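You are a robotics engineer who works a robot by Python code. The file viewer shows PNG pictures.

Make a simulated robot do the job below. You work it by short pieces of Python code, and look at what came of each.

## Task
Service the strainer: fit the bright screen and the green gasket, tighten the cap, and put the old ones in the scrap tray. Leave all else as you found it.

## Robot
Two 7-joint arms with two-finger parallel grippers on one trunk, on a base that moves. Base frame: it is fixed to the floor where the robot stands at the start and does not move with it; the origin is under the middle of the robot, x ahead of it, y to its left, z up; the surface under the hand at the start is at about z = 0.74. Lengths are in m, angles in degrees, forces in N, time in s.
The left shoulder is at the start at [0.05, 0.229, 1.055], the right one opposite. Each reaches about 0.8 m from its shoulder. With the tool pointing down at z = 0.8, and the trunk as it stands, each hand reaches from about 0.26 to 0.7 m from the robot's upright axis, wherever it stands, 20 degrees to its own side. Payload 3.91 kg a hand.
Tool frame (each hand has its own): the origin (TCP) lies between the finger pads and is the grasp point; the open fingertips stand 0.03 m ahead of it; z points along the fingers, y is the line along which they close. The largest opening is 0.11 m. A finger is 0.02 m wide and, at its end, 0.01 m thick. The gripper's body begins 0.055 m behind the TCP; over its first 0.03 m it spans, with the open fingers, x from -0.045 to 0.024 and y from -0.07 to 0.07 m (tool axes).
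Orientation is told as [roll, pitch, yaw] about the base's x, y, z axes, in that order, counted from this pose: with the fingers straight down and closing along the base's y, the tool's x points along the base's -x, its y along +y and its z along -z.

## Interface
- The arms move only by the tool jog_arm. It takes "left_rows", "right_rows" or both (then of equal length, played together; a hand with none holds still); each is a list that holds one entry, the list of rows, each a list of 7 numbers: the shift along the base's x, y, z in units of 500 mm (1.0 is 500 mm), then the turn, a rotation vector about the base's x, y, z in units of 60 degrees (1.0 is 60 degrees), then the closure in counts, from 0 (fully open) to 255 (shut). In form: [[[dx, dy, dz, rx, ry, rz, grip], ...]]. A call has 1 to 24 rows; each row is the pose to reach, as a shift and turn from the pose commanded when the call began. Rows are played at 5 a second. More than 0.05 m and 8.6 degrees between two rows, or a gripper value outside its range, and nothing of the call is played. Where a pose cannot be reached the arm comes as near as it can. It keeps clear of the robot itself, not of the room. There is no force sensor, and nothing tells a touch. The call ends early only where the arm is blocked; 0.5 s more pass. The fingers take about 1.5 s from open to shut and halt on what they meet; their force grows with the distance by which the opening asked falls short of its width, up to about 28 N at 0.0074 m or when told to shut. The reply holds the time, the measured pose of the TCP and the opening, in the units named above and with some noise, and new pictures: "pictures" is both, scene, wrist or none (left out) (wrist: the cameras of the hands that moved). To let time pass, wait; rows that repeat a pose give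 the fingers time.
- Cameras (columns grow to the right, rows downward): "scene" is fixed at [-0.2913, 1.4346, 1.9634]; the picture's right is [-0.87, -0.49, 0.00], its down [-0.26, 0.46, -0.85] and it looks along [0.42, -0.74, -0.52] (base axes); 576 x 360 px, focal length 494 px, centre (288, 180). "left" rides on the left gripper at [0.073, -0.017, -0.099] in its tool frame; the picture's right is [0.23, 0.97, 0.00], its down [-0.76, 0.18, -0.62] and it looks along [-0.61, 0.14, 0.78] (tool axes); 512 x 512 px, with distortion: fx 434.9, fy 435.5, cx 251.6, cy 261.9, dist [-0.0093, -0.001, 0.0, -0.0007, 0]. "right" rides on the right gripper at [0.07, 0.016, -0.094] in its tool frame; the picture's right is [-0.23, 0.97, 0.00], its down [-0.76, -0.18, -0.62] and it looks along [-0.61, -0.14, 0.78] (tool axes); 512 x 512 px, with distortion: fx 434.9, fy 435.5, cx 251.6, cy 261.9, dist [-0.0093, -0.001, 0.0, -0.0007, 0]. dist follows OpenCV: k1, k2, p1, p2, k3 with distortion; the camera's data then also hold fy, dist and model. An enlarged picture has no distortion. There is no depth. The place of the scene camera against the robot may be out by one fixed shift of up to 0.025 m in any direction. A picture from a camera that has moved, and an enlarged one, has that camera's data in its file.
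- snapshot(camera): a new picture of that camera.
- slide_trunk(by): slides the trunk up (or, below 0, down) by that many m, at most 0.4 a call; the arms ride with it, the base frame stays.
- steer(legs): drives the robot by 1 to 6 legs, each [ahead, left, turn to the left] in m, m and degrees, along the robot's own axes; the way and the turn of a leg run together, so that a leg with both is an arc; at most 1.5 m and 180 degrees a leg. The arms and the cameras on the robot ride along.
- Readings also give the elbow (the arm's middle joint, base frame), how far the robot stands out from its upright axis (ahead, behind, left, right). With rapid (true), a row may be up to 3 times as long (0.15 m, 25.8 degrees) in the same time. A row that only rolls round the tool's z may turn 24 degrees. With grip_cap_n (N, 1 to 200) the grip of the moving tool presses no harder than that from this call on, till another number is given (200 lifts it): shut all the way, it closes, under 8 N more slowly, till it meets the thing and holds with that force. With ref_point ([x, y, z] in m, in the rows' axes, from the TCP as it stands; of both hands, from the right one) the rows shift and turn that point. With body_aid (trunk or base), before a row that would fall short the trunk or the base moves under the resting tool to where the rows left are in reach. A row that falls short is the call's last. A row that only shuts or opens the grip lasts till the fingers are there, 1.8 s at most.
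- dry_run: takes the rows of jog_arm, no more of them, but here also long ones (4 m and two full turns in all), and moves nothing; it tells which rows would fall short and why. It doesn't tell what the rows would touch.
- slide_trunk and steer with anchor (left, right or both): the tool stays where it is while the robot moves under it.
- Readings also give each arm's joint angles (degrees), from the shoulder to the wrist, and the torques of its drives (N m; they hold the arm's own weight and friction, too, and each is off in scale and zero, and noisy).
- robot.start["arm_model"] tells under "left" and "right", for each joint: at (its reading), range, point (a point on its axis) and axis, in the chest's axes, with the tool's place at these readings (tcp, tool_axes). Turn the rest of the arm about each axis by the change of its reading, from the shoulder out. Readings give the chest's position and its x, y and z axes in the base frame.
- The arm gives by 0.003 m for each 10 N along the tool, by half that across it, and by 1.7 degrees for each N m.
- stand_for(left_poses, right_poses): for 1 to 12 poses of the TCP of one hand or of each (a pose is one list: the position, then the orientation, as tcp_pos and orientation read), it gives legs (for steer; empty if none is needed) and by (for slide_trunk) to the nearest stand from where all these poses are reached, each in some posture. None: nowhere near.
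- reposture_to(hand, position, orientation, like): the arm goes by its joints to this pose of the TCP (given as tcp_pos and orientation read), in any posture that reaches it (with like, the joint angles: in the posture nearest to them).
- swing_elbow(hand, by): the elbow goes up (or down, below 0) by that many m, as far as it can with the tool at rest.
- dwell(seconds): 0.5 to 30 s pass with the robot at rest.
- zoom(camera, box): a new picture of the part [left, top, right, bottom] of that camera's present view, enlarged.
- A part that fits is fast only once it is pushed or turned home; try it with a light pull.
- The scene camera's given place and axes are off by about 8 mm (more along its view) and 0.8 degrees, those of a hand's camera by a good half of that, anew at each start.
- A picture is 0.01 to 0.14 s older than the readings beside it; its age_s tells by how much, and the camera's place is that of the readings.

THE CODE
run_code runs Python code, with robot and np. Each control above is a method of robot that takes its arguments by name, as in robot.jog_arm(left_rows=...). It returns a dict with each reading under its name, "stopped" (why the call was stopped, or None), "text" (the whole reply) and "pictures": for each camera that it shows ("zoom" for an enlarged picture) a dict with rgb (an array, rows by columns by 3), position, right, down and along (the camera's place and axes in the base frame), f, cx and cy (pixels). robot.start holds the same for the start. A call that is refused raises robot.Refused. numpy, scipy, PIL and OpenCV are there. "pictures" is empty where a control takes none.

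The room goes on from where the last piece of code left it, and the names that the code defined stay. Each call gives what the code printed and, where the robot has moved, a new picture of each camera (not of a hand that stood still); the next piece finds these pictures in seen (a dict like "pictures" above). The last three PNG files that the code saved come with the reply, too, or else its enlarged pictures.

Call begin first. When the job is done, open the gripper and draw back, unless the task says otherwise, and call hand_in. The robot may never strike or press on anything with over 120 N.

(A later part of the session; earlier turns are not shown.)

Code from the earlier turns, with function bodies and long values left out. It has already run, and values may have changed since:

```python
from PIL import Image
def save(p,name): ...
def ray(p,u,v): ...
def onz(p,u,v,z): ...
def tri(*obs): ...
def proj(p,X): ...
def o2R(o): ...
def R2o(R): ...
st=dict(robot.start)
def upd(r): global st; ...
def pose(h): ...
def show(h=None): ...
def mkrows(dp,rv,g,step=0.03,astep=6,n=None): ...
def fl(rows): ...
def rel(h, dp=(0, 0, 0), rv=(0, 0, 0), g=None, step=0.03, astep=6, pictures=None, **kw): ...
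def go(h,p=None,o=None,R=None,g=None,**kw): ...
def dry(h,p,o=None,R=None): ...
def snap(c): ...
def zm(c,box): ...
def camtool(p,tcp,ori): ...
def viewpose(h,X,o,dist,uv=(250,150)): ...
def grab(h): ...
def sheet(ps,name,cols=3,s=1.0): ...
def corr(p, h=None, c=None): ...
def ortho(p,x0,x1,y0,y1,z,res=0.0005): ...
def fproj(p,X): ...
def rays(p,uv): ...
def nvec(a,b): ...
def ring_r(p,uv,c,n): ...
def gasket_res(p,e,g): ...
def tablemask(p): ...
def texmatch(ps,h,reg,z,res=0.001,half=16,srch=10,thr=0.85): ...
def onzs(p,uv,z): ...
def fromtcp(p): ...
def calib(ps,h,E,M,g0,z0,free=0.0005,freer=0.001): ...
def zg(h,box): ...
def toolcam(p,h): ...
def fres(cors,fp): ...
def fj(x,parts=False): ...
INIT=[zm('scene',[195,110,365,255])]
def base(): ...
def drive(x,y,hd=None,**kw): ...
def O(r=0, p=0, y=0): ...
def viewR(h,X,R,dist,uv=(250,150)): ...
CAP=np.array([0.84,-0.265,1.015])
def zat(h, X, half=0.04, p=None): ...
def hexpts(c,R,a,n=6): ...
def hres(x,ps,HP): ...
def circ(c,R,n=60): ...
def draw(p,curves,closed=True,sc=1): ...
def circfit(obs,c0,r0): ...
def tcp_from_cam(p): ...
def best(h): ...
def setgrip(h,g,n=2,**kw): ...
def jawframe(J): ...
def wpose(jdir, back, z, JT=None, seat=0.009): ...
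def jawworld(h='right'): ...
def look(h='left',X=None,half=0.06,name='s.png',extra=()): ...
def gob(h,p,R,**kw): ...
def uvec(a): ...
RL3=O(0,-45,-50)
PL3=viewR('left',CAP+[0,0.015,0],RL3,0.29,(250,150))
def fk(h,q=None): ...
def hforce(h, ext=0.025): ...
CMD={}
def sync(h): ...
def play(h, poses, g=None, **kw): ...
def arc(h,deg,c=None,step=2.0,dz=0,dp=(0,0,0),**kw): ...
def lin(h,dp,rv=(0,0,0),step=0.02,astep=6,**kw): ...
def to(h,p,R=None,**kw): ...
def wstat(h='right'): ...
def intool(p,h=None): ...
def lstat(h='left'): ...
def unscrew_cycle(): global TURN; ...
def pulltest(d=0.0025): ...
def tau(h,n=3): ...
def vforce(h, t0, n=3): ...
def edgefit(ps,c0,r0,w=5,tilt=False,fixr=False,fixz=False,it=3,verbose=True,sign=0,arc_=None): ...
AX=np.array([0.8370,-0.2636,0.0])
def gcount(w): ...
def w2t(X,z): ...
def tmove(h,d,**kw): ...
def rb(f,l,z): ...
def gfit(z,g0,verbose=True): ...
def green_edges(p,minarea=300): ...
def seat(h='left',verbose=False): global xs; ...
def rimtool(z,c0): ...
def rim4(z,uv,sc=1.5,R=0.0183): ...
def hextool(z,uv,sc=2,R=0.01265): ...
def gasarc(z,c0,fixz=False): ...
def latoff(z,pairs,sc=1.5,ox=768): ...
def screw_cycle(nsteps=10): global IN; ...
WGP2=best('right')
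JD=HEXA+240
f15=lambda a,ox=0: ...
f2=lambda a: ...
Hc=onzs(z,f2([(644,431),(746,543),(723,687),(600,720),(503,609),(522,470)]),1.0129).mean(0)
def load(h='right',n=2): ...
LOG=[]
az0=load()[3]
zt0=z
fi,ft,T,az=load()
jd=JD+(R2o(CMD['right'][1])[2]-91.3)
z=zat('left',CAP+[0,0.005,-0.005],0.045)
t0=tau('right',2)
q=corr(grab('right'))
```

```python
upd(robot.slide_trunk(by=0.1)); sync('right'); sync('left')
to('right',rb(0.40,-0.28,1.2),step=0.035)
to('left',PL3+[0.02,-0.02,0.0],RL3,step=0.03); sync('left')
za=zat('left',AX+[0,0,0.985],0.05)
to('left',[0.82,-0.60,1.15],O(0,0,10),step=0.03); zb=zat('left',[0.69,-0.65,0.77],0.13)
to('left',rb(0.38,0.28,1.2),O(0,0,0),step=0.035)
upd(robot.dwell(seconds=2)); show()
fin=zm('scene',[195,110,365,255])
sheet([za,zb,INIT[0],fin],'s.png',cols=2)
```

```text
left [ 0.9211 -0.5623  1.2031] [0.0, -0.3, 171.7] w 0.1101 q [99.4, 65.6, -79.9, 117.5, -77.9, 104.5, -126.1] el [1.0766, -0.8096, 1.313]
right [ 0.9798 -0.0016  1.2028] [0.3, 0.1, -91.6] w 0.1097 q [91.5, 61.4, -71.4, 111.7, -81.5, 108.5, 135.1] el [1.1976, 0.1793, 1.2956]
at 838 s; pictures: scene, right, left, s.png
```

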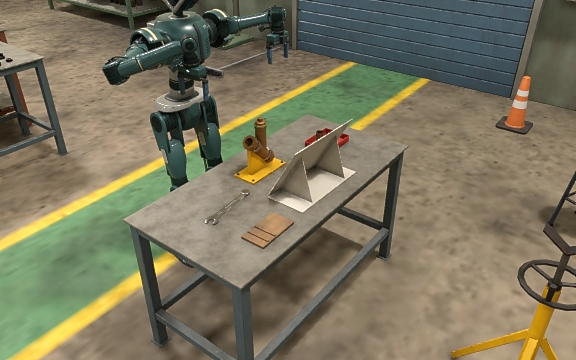

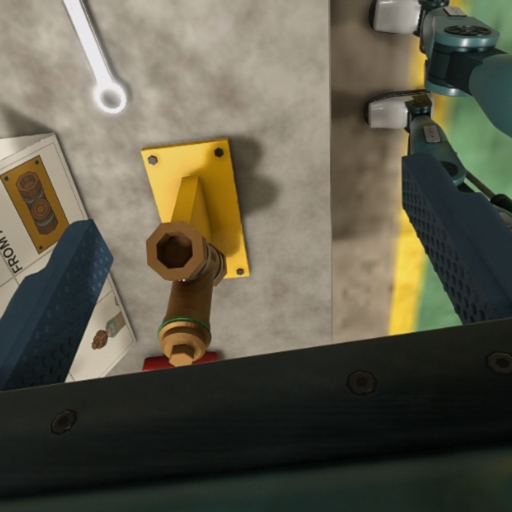

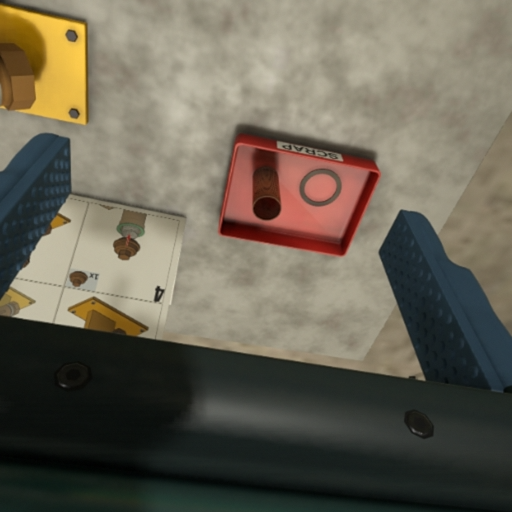

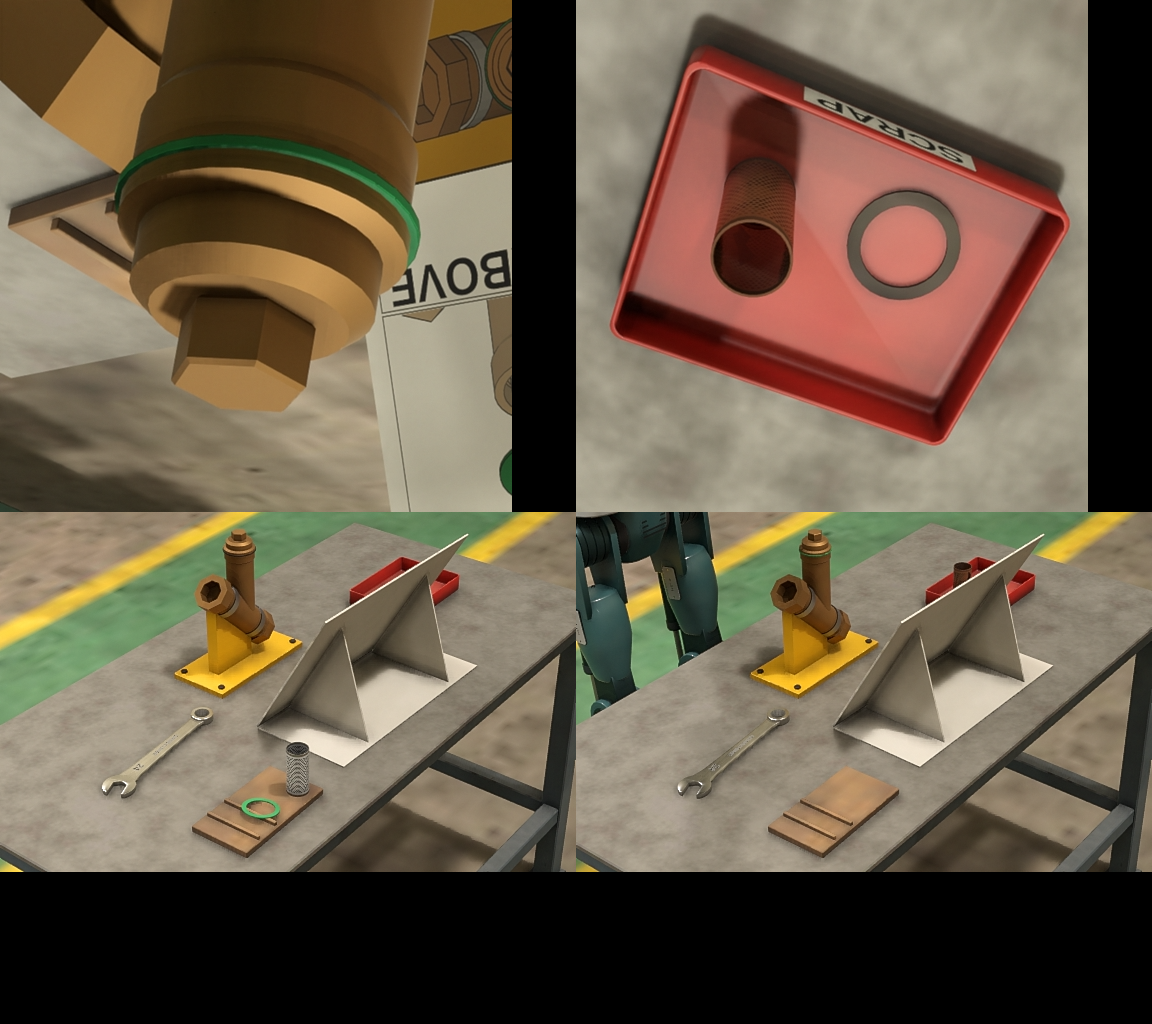

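Request:
hand_in()

```text
Handed in.
```

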